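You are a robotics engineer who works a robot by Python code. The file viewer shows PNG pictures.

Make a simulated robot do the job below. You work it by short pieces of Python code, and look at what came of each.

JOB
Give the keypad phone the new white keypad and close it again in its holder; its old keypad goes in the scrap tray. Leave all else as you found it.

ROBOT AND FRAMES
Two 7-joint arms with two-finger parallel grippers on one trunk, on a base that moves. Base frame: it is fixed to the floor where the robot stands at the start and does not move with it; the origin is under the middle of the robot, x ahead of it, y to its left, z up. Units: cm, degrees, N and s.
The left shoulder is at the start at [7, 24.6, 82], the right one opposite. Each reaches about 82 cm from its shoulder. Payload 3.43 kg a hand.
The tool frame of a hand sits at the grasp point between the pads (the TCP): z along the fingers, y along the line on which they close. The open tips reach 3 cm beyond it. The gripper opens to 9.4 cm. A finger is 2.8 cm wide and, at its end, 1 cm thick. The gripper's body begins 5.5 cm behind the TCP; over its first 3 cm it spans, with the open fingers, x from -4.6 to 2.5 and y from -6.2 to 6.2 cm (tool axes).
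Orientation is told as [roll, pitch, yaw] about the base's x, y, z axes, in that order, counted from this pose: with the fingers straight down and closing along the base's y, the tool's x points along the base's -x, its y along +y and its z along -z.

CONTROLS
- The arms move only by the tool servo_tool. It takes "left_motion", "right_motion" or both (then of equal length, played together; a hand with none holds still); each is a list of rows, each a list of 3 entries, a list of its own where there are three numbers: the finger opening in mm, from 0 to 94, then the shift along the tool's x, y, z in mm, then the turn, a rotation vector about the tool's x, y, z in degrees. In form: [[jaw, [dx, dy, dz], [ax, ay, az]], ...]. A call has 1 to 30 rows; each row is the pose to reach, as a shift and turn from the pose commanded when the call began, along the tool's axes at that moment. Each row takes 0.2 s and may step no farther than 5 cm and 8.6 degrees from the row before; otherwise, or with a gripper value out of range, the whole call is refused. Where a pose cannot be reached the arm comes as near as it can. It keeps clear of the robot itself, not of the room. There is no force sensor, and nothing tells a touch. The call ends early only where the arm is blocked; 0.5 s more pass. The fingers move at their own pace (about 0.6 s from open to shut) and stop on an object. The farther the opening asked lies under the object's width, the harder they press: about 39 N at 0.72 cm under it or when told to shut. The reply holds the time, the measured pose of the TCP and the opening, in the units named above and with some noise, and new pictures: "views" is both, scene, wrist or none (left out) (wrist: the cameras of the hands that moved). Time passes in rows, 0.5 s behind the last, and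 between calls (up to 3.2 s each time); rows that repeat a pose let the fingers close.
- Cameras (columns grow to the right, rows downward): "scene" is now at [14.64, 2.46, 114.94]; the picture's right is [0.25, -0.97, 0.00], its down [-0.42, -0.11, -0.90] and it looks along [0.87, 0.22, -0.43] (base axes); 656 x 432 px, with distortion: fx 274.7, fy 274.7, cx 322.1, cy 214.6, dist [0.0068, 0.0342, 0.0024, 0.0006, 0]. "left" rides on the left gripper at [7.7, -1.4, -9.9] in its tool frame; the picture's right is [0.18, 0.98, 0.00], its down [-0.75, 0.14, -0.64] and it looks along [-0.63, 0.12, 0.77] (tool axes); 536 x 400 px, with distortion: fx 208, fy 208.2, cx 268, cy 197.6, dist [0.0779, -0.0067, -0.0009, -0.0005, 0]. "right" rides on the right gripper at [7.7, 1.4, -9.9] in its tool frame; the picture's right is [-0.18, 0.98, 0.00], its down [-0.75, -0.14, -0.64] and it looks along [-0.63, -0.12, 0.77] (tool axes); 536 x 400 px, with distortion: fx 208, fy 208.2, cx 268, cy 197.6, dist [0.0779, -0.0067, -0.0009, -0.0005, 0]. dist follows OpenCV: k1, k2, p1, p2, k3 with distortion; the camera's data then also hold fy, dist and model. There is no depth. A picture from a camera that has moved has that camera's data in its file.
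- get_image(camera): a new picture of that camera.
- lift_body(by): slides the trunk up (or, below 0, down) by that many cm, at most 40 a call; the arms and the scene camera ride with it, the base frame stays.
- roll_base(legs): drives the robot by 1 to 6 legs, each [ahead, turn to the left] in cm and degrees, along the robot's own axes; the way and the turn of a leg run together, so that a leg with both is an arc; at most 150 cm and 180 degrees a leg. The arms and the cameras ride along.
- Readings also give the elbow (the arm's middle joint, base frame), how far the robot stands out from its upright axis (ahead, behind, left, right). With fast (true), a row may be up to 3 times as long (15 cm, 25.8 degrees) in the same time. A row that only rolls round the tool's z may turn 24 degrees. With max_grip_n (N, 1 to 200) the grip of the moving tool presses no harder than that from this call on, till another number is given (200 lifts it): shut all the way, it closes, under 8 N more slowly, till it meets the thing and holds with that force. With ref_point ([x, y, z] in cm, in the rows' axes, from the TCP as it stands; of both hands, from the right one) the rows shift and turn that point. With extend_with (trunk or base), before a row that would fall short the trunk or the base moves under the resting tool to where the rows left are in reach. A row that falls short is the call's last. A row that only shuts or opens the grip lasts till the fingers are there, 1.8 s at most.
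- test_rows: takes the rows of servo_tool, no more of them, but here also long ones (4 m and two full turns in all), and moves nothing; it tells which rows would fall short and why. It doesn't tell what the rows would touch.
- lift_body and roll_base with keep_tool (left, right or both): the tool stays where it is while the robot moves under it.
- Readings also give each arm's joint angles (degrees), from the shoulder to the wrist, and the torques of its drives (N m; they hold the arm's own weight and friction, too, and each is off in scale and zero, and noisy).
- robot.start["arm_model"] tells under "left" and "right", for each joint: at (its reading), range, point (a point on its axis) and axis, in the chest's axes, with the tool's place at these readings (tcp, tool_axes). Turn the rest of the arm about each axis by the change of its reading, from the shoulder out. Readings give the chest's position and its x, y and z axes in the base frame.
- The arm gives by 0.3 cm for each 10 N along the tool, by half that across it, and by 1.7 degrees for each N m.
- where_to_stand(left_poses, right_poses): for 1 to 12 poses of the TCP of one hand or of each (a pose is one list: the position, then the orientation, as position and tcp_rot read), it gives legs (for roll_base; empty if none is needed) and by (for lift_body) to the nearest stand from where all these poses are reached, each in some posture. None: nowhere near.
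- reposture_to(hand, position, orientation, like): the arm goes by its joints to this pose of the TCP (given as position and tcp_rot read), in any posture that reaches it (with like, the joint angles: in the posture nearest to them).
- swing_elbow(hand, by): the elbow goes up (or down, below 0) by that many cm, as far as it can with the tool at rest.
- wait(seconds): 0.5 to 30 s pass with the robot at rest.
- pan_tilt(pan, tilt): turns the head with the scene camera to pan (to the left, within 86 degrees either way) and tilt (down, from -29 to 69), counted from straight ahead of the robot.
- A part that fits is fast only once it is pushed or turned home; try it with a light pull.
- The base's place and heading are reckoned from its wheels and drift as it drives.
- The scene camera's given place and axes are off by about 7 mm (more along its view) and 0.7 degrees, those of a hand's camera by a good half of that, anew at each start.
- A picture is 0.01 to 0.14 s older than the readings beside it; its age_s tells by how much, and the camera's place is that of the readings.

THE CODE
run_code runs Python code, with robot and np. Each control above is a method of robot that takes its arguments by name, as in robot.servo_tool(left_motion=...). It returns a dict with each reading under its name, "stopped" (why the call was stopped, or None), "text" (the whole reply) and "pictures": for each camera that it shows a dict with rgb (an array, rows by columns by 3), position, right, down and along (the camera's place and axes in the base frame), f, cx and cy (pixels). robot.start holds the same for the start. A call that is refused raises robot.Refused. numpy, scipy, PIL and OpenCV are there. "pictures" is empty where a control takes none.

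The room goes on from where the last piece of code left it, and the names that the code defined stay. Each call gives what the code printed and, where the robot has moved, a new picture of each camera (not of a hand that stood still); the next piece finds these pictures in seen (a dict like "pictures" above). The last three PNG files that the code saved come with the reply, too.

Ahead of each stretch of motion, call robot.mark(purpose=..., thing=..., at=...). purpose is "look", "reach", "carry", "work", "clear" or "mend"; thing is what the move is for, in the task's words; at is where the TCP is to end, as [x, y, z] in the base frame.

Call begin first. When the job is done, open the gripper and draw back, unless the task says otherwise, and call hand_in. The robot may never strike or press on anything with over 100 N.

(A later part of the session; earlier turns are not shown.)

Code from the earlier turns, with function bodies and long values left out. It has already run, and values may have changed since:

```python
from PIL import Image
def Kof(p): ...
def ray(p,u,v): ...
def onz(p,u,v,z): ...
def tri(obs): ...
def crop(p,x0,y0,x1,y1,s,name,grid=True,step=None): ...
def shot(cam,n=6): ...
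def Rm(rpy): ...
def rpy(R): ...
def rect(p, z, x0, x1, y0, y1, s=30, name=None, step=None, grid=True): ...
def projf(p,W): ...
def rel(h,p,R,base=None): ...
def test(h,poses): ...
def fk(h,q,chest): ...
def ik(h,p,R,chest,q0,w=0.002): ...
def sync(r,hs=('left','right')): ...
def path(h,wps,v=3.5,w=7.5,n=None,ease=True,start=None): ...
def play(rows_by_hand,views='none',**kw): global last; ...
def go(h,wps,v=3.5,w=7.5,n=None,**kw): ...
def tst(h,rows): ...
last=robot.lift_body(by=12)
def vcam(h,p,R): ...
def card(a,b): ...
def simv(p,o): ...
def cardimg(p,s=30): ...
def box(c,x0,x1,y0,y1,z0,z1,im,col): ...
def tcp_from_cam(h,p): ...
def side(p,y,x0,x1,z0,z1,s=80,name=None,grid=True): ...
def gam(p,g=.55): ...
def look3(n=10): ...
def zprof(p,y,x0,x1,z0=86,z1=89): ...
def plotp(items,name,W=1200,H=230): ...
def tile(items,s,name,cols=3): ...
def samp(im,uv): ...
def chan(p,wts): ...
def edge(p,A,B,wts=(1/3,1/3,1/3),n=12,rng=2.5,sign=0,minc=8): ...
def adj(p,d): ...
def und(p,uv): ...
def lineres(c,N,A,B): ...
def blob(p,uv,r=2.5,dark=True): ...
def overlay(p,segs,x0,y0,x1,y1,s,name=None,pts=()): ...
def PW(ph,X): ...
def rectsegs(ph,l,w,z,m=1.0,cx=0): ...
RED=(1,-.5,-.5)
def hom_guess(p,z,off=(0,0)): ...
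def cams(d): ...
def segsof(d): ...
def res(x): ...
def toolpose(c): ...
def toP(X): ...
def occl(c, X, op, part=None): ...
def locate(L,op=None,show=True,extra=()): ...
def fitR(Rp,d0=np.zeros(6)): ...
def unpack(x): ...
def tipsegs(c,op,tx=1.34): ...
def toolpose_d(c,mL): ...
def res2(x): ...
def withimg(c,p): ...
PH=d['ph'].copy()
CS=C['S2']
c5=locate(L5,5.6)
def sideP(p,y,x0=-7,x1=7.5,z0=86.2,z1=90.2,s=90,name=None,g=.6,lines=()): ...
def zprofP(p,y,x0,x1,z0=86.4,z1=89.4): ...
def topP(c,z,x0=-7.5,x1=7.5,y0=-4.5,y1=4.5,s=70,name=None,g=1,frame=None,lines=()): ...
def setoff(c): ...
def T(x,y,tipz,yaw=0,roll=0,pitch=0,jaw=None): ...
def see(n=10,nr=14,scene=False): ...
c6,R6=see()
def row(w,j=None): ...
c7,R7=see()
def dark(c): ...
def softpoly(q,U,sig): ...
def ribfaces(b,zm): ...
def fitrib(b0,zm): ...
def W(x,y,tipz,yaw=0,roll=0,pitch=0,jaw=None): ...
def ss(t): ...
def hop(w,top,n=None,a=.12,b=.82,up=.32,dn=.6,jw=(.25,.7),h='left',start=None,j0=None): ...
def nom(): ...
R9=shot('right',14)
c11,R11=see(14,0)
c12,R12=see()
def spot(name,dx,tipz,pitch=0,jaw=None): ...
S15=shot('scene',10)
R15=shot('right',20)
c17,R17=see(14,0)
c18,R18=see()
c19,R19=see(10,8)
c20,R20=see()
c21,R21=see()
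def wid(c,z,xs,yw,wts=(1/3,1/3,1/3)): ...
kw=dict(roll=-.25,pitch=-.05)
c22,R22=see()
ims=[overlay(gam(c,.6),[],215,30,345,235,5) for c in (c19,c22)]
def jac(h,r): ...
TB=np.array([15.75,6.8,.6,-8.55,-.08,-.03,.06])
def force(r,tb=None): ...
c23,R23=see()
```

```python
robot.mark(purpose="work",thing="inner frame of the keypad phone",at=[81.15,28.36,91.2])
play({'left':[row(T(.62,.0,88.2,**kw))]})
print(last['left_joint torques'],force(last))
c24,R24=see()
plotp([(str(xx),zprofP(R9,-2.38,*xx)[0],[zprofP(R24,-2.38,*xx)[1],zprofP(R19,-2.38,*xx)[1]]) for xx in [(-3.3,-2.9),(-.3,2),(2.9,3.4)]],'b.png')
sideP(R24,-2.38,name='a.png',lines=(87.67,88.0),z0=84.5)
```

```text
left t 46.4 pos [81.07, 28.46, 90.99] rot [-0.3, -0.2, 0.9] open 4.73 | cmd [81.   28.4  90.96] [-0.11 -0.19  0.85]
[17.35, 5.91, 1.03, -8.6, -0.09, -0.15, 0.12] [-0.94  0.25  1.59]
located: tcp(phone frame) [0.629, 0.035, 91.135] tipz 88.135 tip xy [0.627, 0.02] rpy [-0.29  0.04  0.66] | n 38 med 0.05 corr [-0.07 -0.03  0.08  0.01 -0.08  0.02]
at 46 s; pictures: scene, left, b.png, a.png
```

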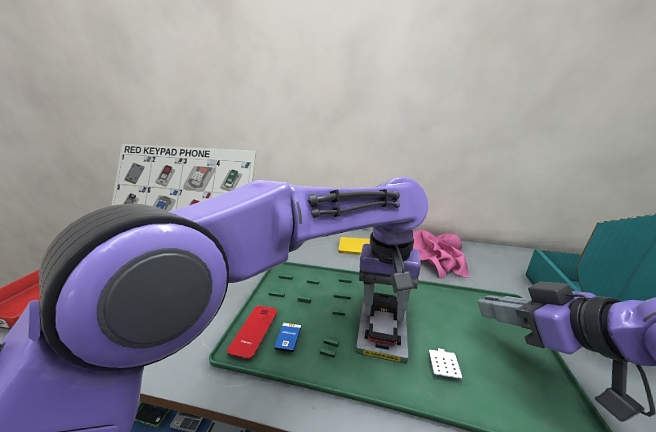

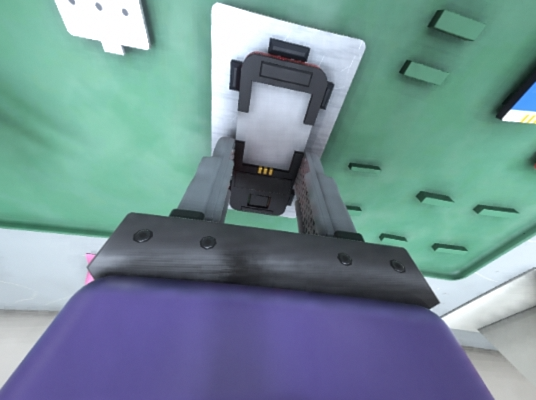

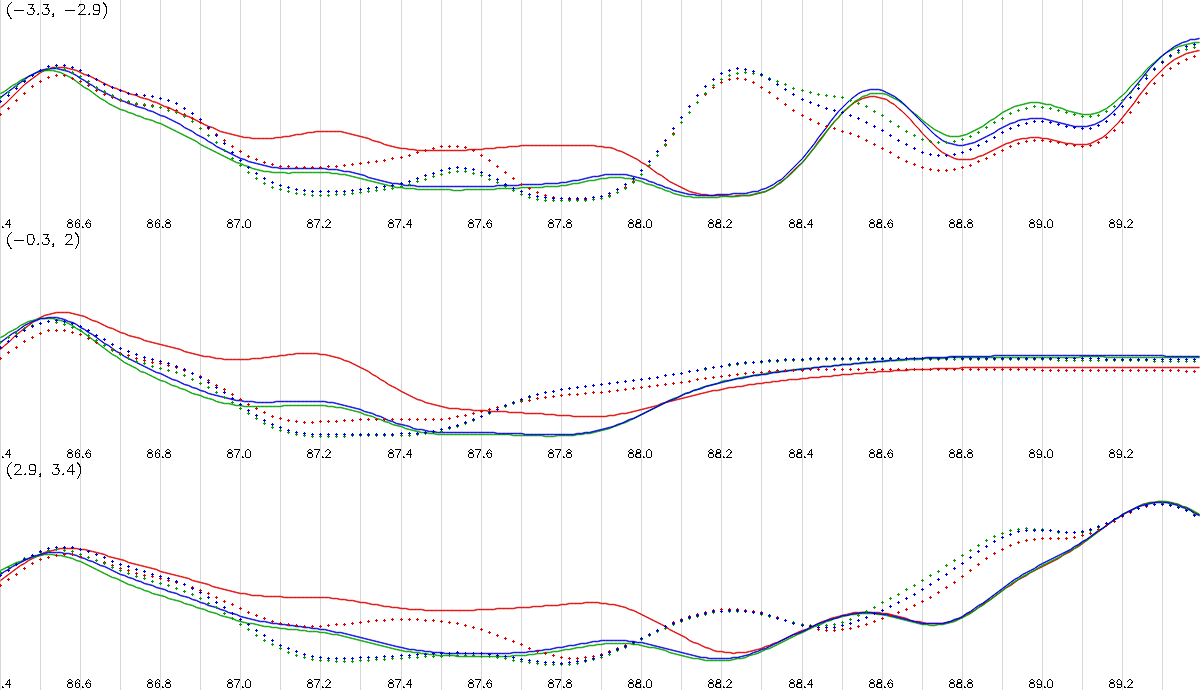

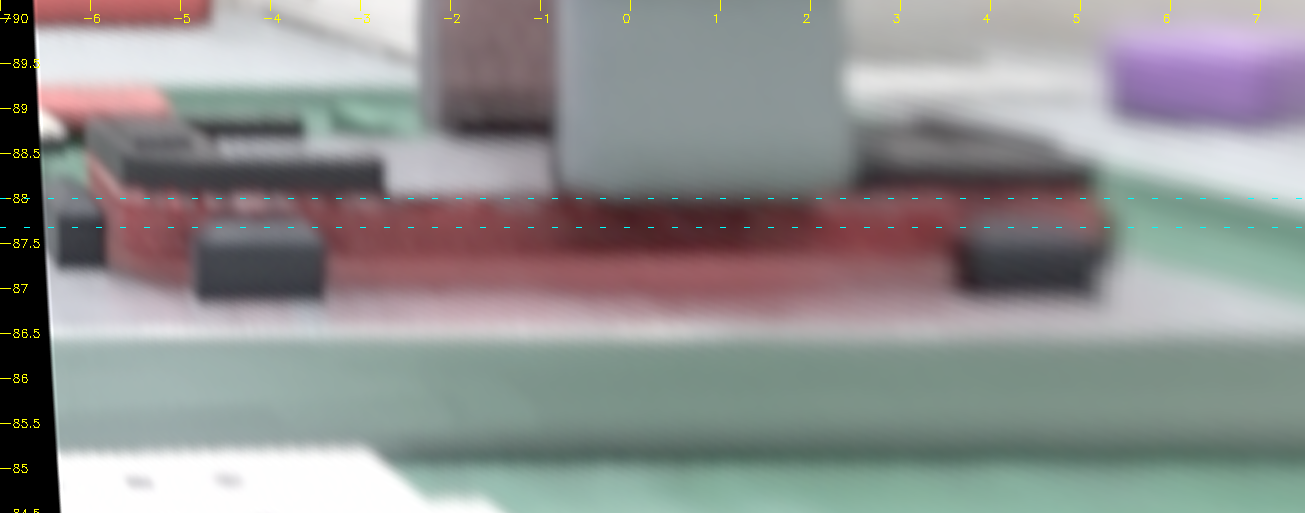

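```python
robot.mark(purpose="mend",thing="keypad phone back into its holder",at=[81.15,28.36,90.75])
rows=[row(T(.62,.0,z,**kw)) for z in (87.95,87.7)]+[row(T(.62,.0,87.7,**kw),55)]
rows+=[row(T(.5,.02,88.1),55),row(T(.2,.02,88.45),50),row(T(.05,.02,88.5),37),row(T(.05,.02,88.4),36),row(T(.05,.02,88.15),36),row(T(.05,.02,87.9),36),row(T(.05,.02,87.6),36)]
play({'left':rows})
print(last['left_joint torques'],force(last))
c25,R25=see()
plotp([(str(xx),zprofP(R9,-2.38,*xx)[0],[zprofP(R25,-2.38,*xx)[1],zprofP(R15,-2.38,*xx)[1]]) for xx in [(-3.3,-2.9),(-.3,1.2),(2.9,3.4)]],'b.png')
sideP(R25,-2.38,name='a.png',lines=(87.67,88.0))
topP(c25,87.97,name='c.png',g=.55,s=80)
```

```text
left t 49.1 pos [80.64, 28.54, 90.83] rot [0.0, -0.2, 0.7] open 3.64 | cmd [80.44 28.4  90.36] [ 0.14 -0.14  0.85]
[12.69, 5.44, 0.19, -4.79, -0.25, -0.23, 0.02] [-0.75  1.03 -8.99]
located: tcp(phone frame) [0.019, 0.068, 91.037] tipz 88.037 tip xy [0.029, 0.07] rpy [ 0.06 -0.18  0.7 ] | n 36 med 0.03 corr [-0.06 -0.04 -0.    0.02 -0.05  0.02]
at 49 s; pictures: scene, left, b.png, a.png, c.png
```

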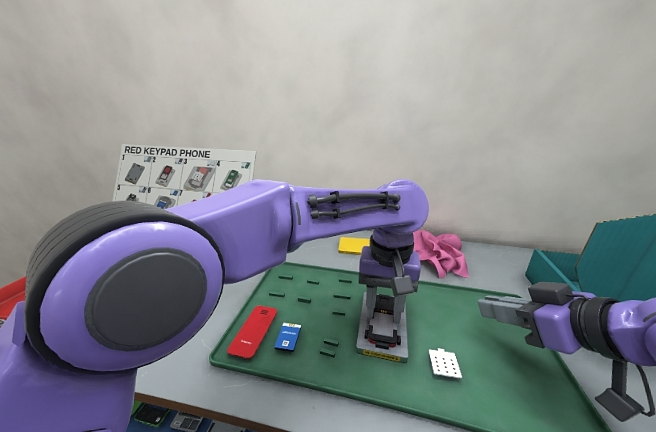

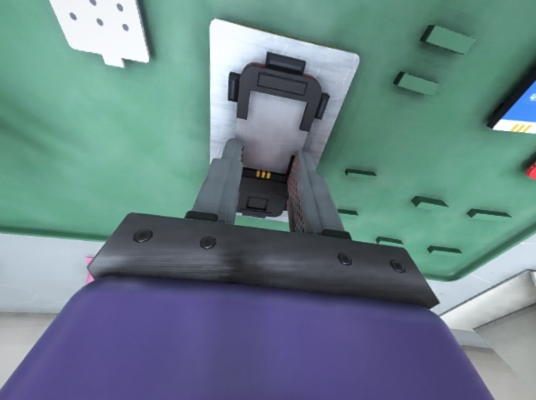

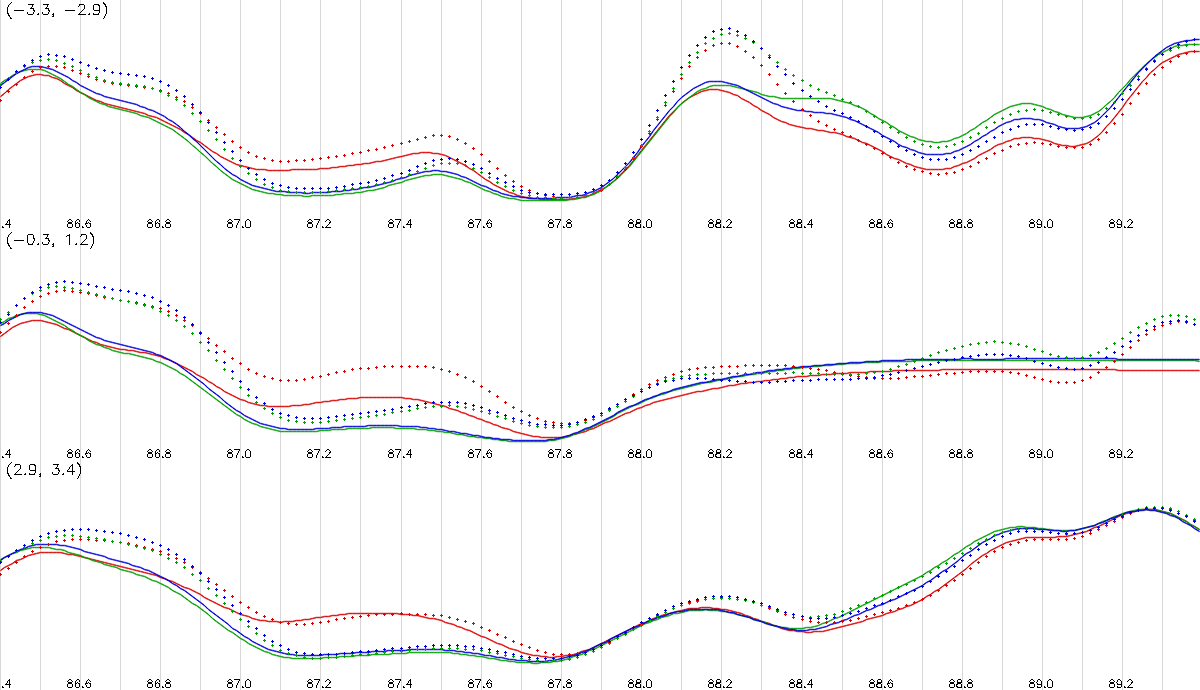

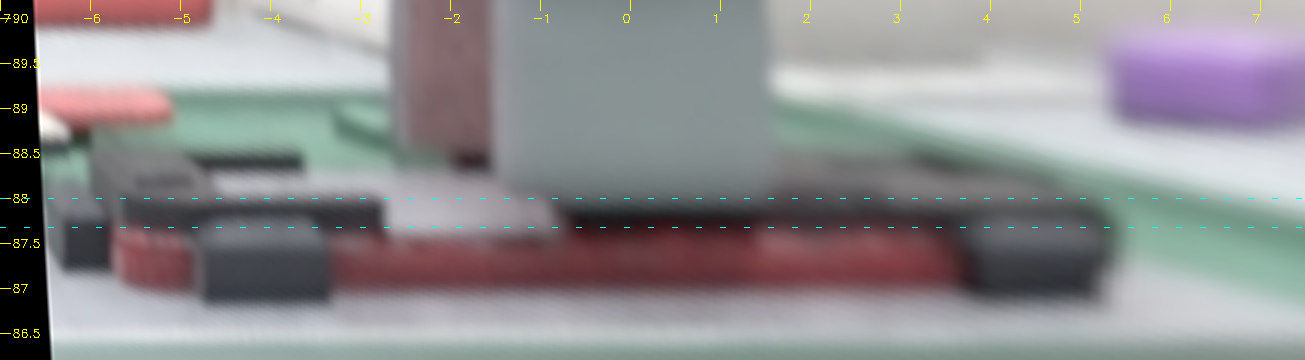

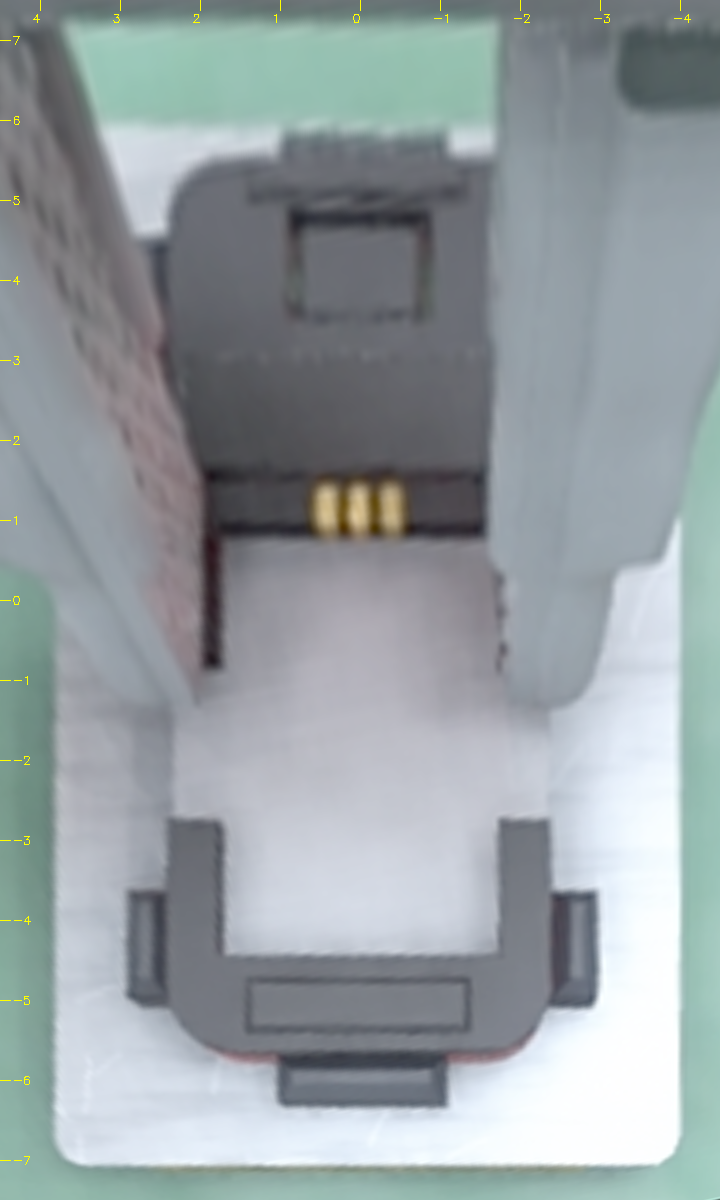

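```python
robot.mark(purpose="mend",thing="inner frame of the keypad phone",at=[81.05,28.37,90.88])
rows=[row(T(.05,.02,88.15),36),row(T(.2,.02,88.5),42),row(T(.4,.02,88.5),55),row(T(.55,.0,88.4),55),row(T(.55,.0,88.1),55),row(T(.55,.0,87.88),55)]
play({'left':rows})
c26,R26=see(10,0)
setoff(c26)
w=T(.55,.03,87.88)
play({'left':[row(w,55),row(w,0)]},max_grip_n=16)
c27,R27=see(10,10)
sideP(R27,-2.38,name='a.png',lines=(87.67,88.0))
```

```text
left t 50.7 pos [81.08, 28.44, 90.72] rot [0.1, -0.2, 0.7] open 5.53 | cmd [80.94 28.39 90.64] [ 0.14 -0.14  0.85]
located: tcp(phone frame) [0.567, 0.043, 90.9] tipz 87.899 tip xy [0.572, 0.049] rpy [ 0.13 -0.1   0.7 ] | n 36 med 0.04 corr [-0.01 -0.    0.05  0.02 -0.05  0.04]
left t 51.5 pos [80.87, 28.31, 90.72] rot [0.1, -0.2, 0.7] open 4.74 | cmd [80.92 28.37 90.62] [ 0.01 -0.04  0.8 ]
located: tcp(phone frame) [0.496, -0.007, 90.867] tipz 87.867 tip xy [0.499, 0.003] rpy [ 0.19 -0.06  0.66] | n 36 med 0.05 corr [ 0.04 -0.07 -0.11  0.04 -0.    0.04]
at 52 s; pictures: scene, left, a.png
```

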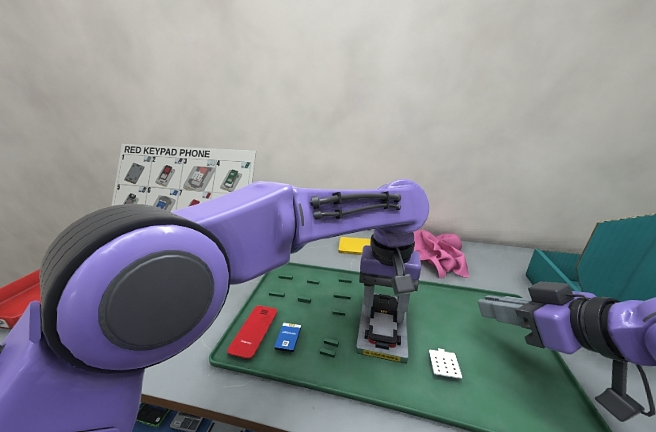

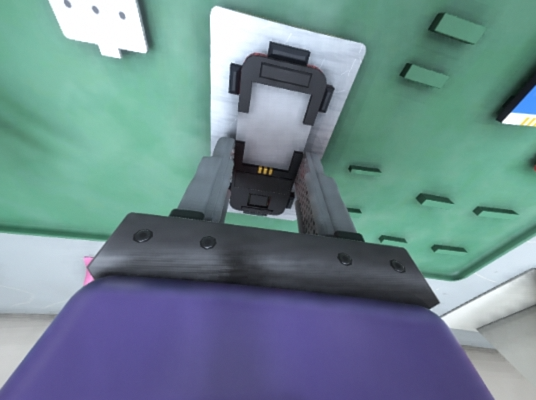

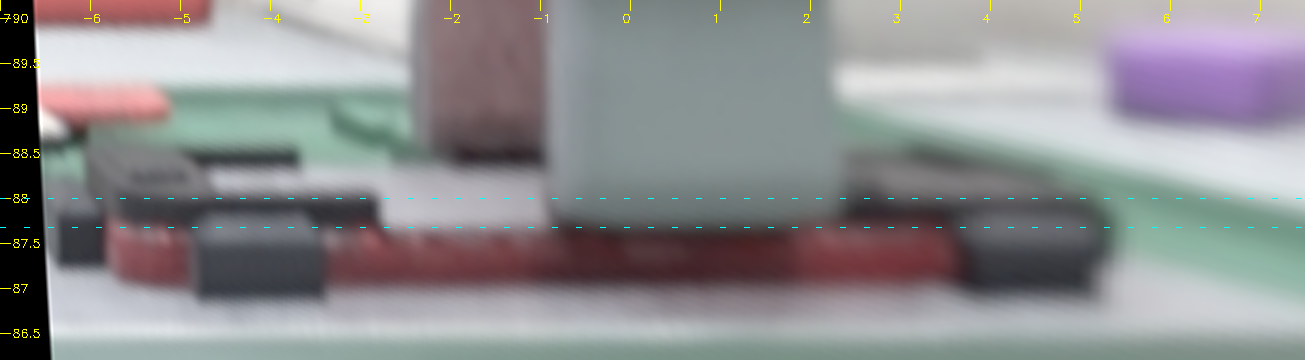

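```python
robot.mark(purpose="work",thing="inner frame of the keypad phone",at=[81.05,28.37,91.4])
play({'left':[row(T(.55,.03,z)) for z in (88.15,88.4)]})
print(last['left_joint torques'],force(last))
c28,R28=see(10,14)
sideP(R28,-2.38,name='a.png',lines=(87.67,88.0))
ims=[overlay(gam(c,.6),[],215,30,345,235,5) for c in (c27,c28)]
Image.fromarray(np.hstack(ims)).save('c.png')
```

```text
left t 52.4 pos [81.0, 28.4, 91.23] rot [0.1, -0.2, 0.7] open 4.76 | cmd [80.92 28.37 91.14] [ 0.01 -0.04  0.8 ]
[16.73, 7.15, 0.65, -8.84, -0.09, -0.15, 0.13] [-0.61  0.41  1.71]
located: tcp(phone frame) [0.514, 0.023, 91.361] tipz 88.361 tip xy [0.515, 0.029] rpy [ 0.12 -0.01  0.66] | n 38 med 0.03 corr [-0.06 -0.05  0.03  0.02 -0.09  0.03]
at 52 s; pictures: scene, left, a.png, c.png
```

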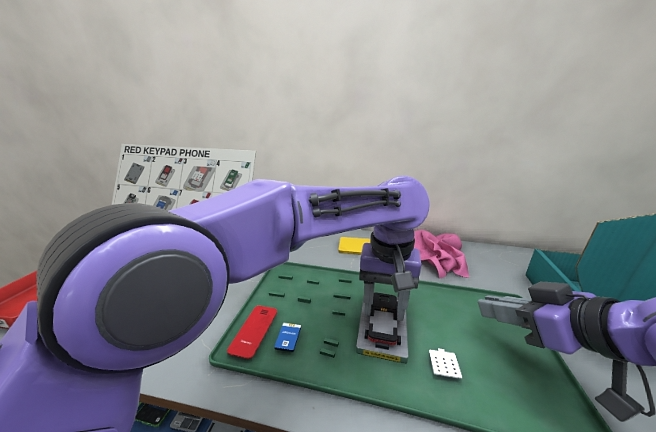

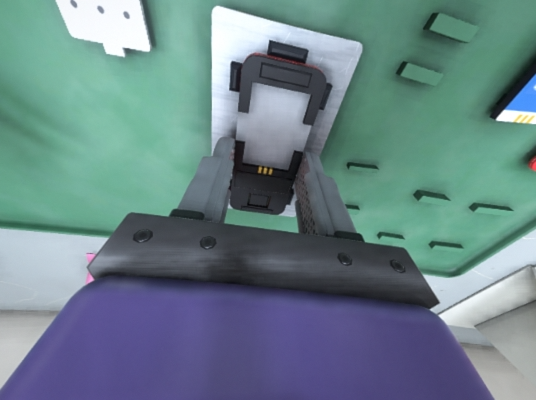

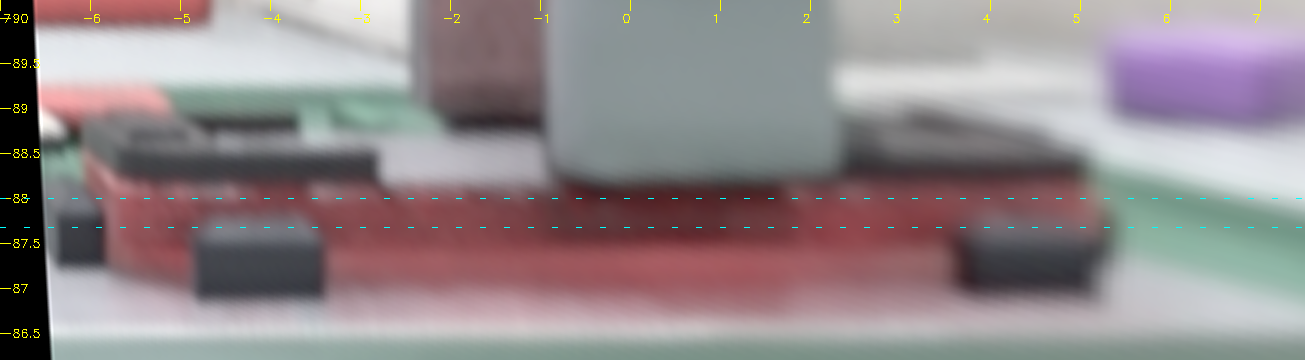

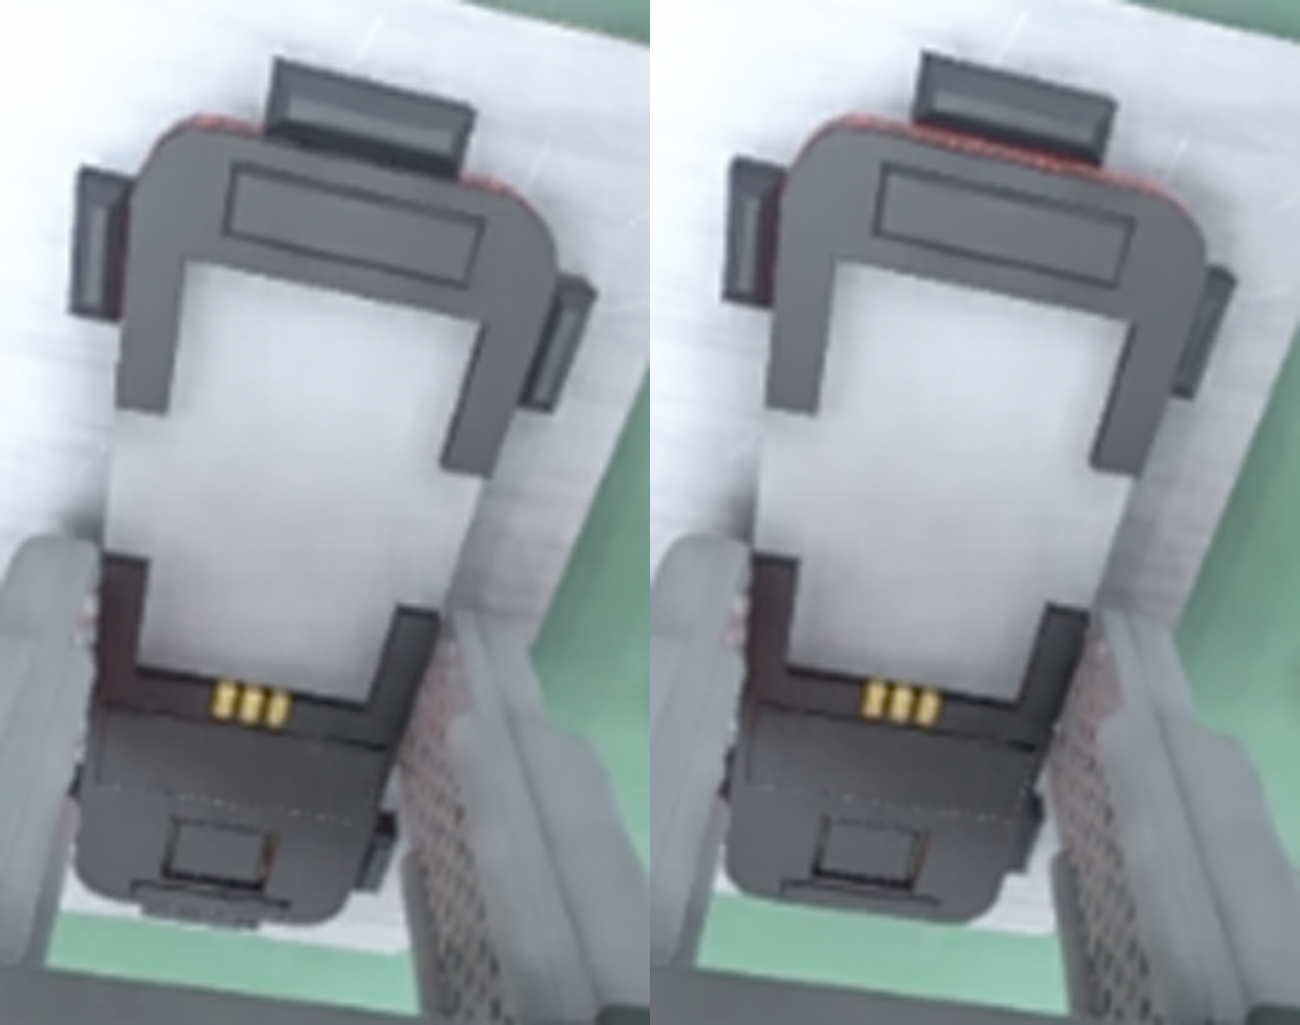

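```python
plotp([(str(xx),zprofP(R9,-2.42,*xx)[0],[zprofP(R7,-2.42,*xx)[1],zprofP(R6,-2.42,*xx)[1]]) for xx in [(-5.4,-5.0),(-3.3,-2.9),(2.3,3.4),(4,4.8)]],'a.png')
ims=[topP(c,88.35 if i<2 else 87.97,x0=-7.2,x1=-2.4,y0=-3.3,y1=3.3,s=95,g=.55) for i,c in enumerate((c6,c7,c11,c17))]
Image.fromarray(np.vstack([np.hstack(ims[:2]),np.hstack(ims[2:])])).save('b.png')
ims=[topP(c,88.05,x0=1,x1=6.5,y0=-3.3,y1=3.3,s=95,g=.45) for i,c in enumerate((c11,c17,c25,withimg(CS,S15)))]
Image.fromarray(np.vstack([np.hstack(ims[:2]),np.hstack(ims[2:])])).save('c.png')
```

```text
at 52 s; pictures: a.png, b.png, c.png
```

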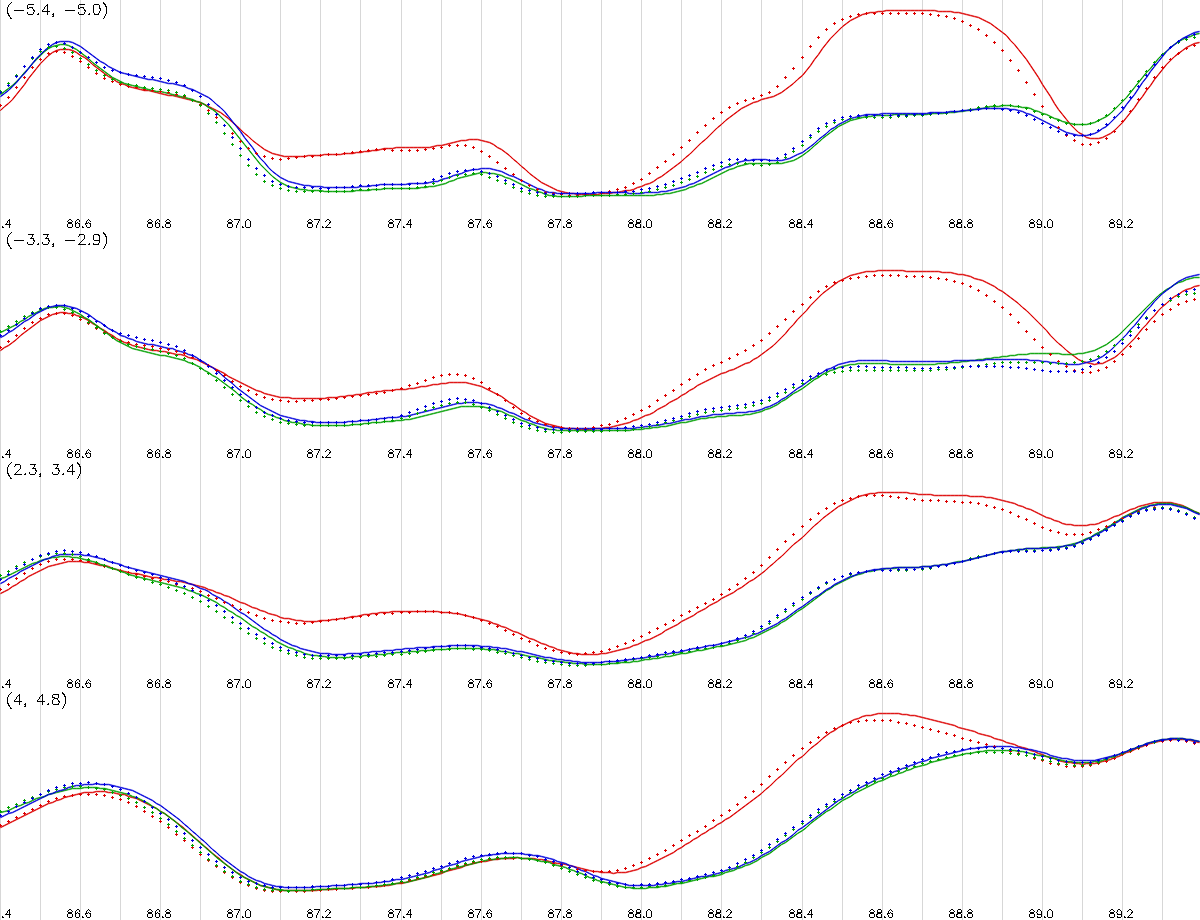

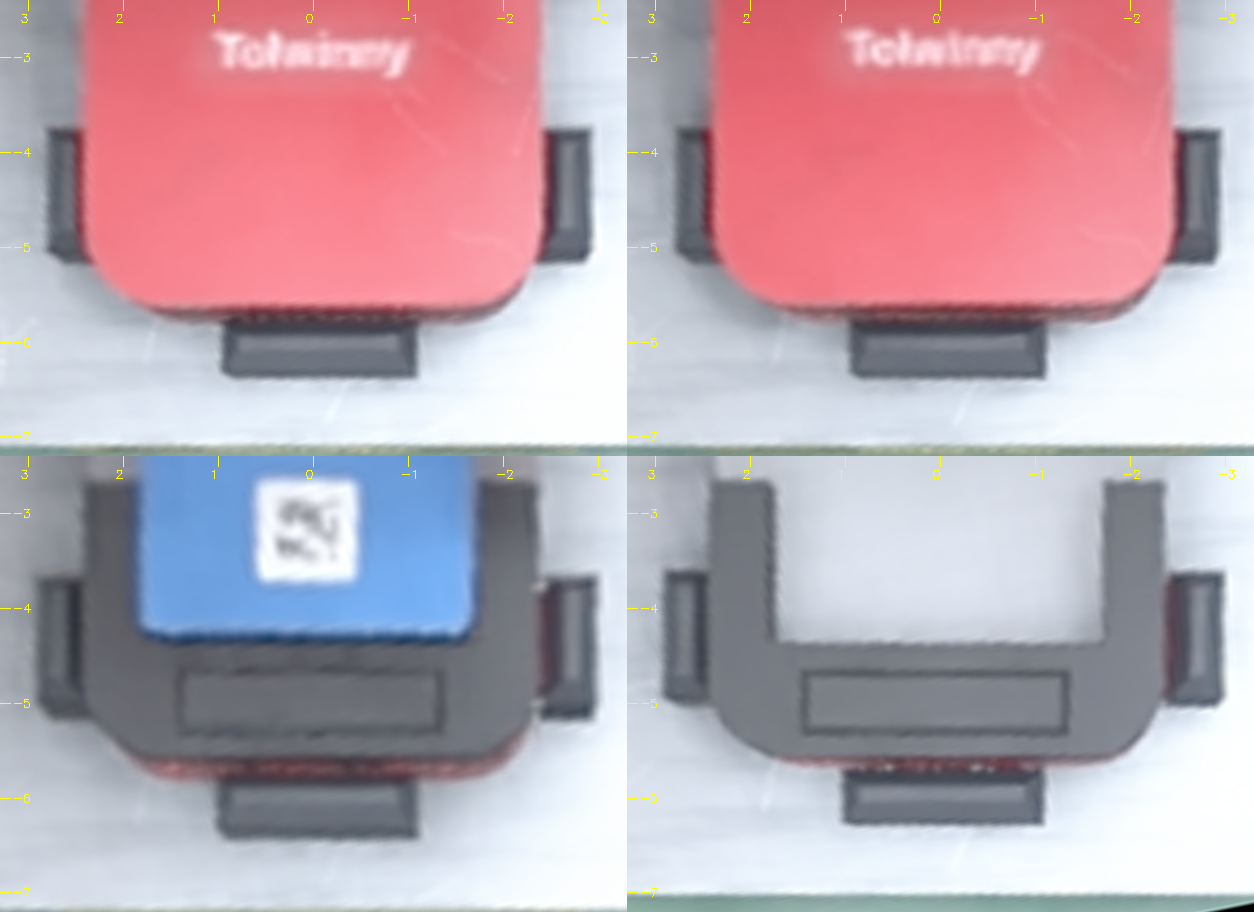

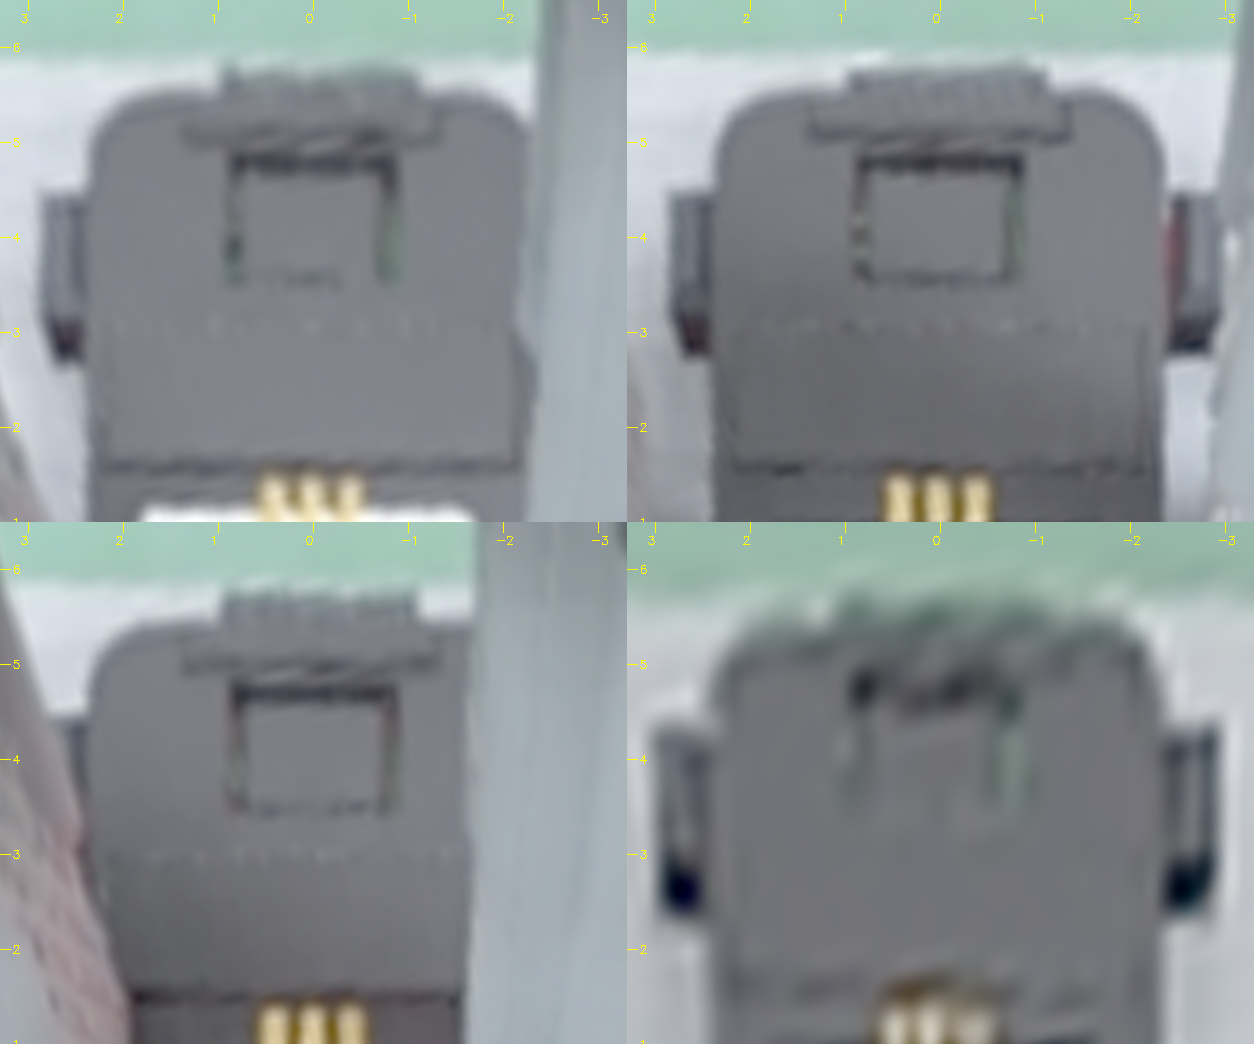

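```python
robot.mark(purpose="mend",thing="keypad phone back into its holder",at=[81.1,28.36,90.85])
setoff(c28)
kw=dict(roll=.1,pitch=-.05)
play({'left':[row(T(.58,.01,z,**kw)) for z in (88.9,89.6,89.9,89.6,89.1,88.7)]},max_grip_n=20)
print(last['left_joint torques'],force(last))
c29,R29=see(10,0)
setoff(c29)
play({'left':[row(T(.58,.01,z,**kw)) for z in (88.4,88.1,87.8,87.5,87.25,87.25)]})
print(last['left_joint torques'],force(last))
c30,R30=see(10,12)
sideP(R30,-2.38,name='a.png',lines=(87.67,88.0))
ims=[overlay(gam(c,.6),[],215,30,345,235,5) for c in (c27,c30)]
Image.fromarray(np.hstack(ims)).save('c.png')
```

```text
left t 53.9 pos [81.05, 28.39, 91.57] rot [0.1, -0.2, 0.7] open 4.71 | cmd [80.98 28.36 91.48] [-0.02 -0.08  0.79]
[17.1, 6.14, 0.98, -8.01, -0.13, -0.02, 0.01] [-0.29 -0.01 -0.02]
located: tcp(phone frame) [0.566, 0.007, 91.689] tipz 88.689 tip xy [0.564, 0.012] rpy [0.1  0.03 0.68] | n 40 med 0.02 corr [-0.02 -0.1  -0.13  0.09  0.   -0.03]
left t 55.2 pos [81.02, 28.36, 90.63] rot [-0.1, -0.3, 0.7] open 4.71 | cmd [81.   28.35 90.04] [-0.01 -0.16  0.77]
[11.07, 5.38, -0.36, -5.11, -0.34, -0.25, 0.05] [ 0.02  1.35 -9.96]
located: tcp(phone frame) [0.536, 0.003, 90.797] tipz 87.797 tip xy [0.554, 0.005] rpy [ 0.04 -0.35  0.6 ] | n 38 med 0.03 corr [-0.14 -0.05 -0.07  0.05 -0.06  0.02]
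at 55 s; pictures: scene, left, a.png, c.png
```

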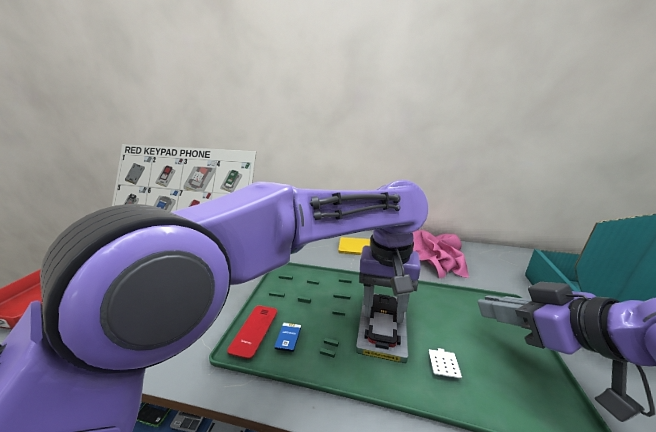

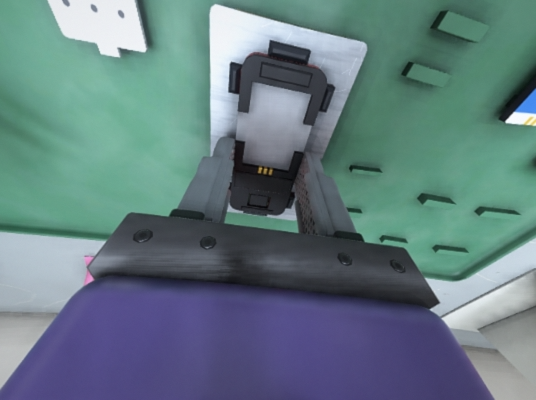

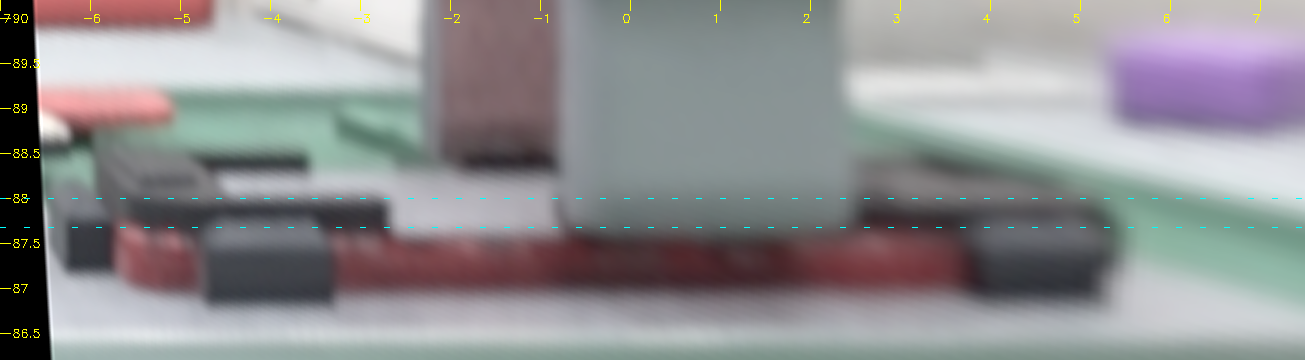

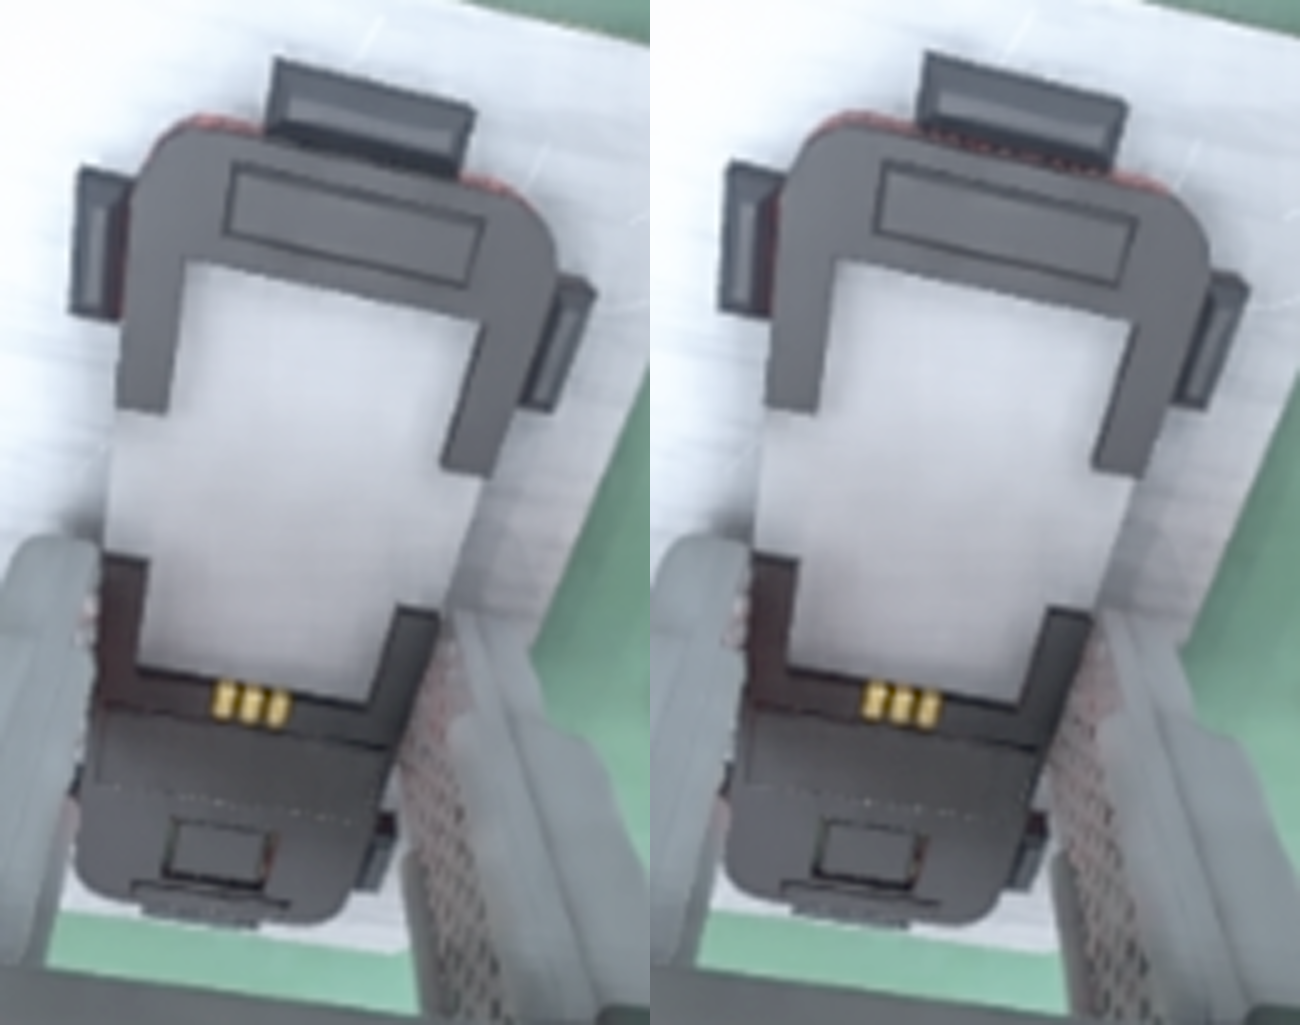

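```python
robot.mark(purpose="work",thing="keypad phone in its holder",at=[81.1,28.36,90.85])
play({'left':[row(T(.58,.01,z,**kw)) for z in (87.05,86.9,86.9,87.3,87.7,87.95,88.08)]})
print(last['left_joint torques'],force(last))
c31,R31=see(10,14)
plotp([(str(xx),zprofP(R9,-2.38,*xx)[0],[zprofP(R31,-2.38,*xx)[1],zprofP(R27,-2.38,*xx)[1]]) for xx in [(-3.3,-2.9),(-.3,2),(2.9,3.4)]],'b.png')
ims=[overlay(gam(c,.6),[],215,30,345,235,5) for c in (c30,c31)]
Image.fromarray(np.hstack(ims)).save('c.png')
```

```text
left t 57.0 pos [81.16, 28.37, 91.03] rot [0.1, -0.1, 0.8] open 4.71 | cmd [81.   28.35 90.87] [-0.01 -0.16  0.77]
[17.39, 6.13, 0.85, -8.25, -0.22, 0.08, 0.07] [ 0.57 -0.07  0.13]
located: tcp(phone frame) [0.615, 0.016, 91.08] tipz 88.080 tip xy [0.614, 0.02] rpy [0.08 0.02 0.64] | n 38 med 0.04 corr [-0.06 -0.15 -0.09  0.11 -0.   -0.04]
at 57 s; pictures: scene, left, b.png, c.png
```

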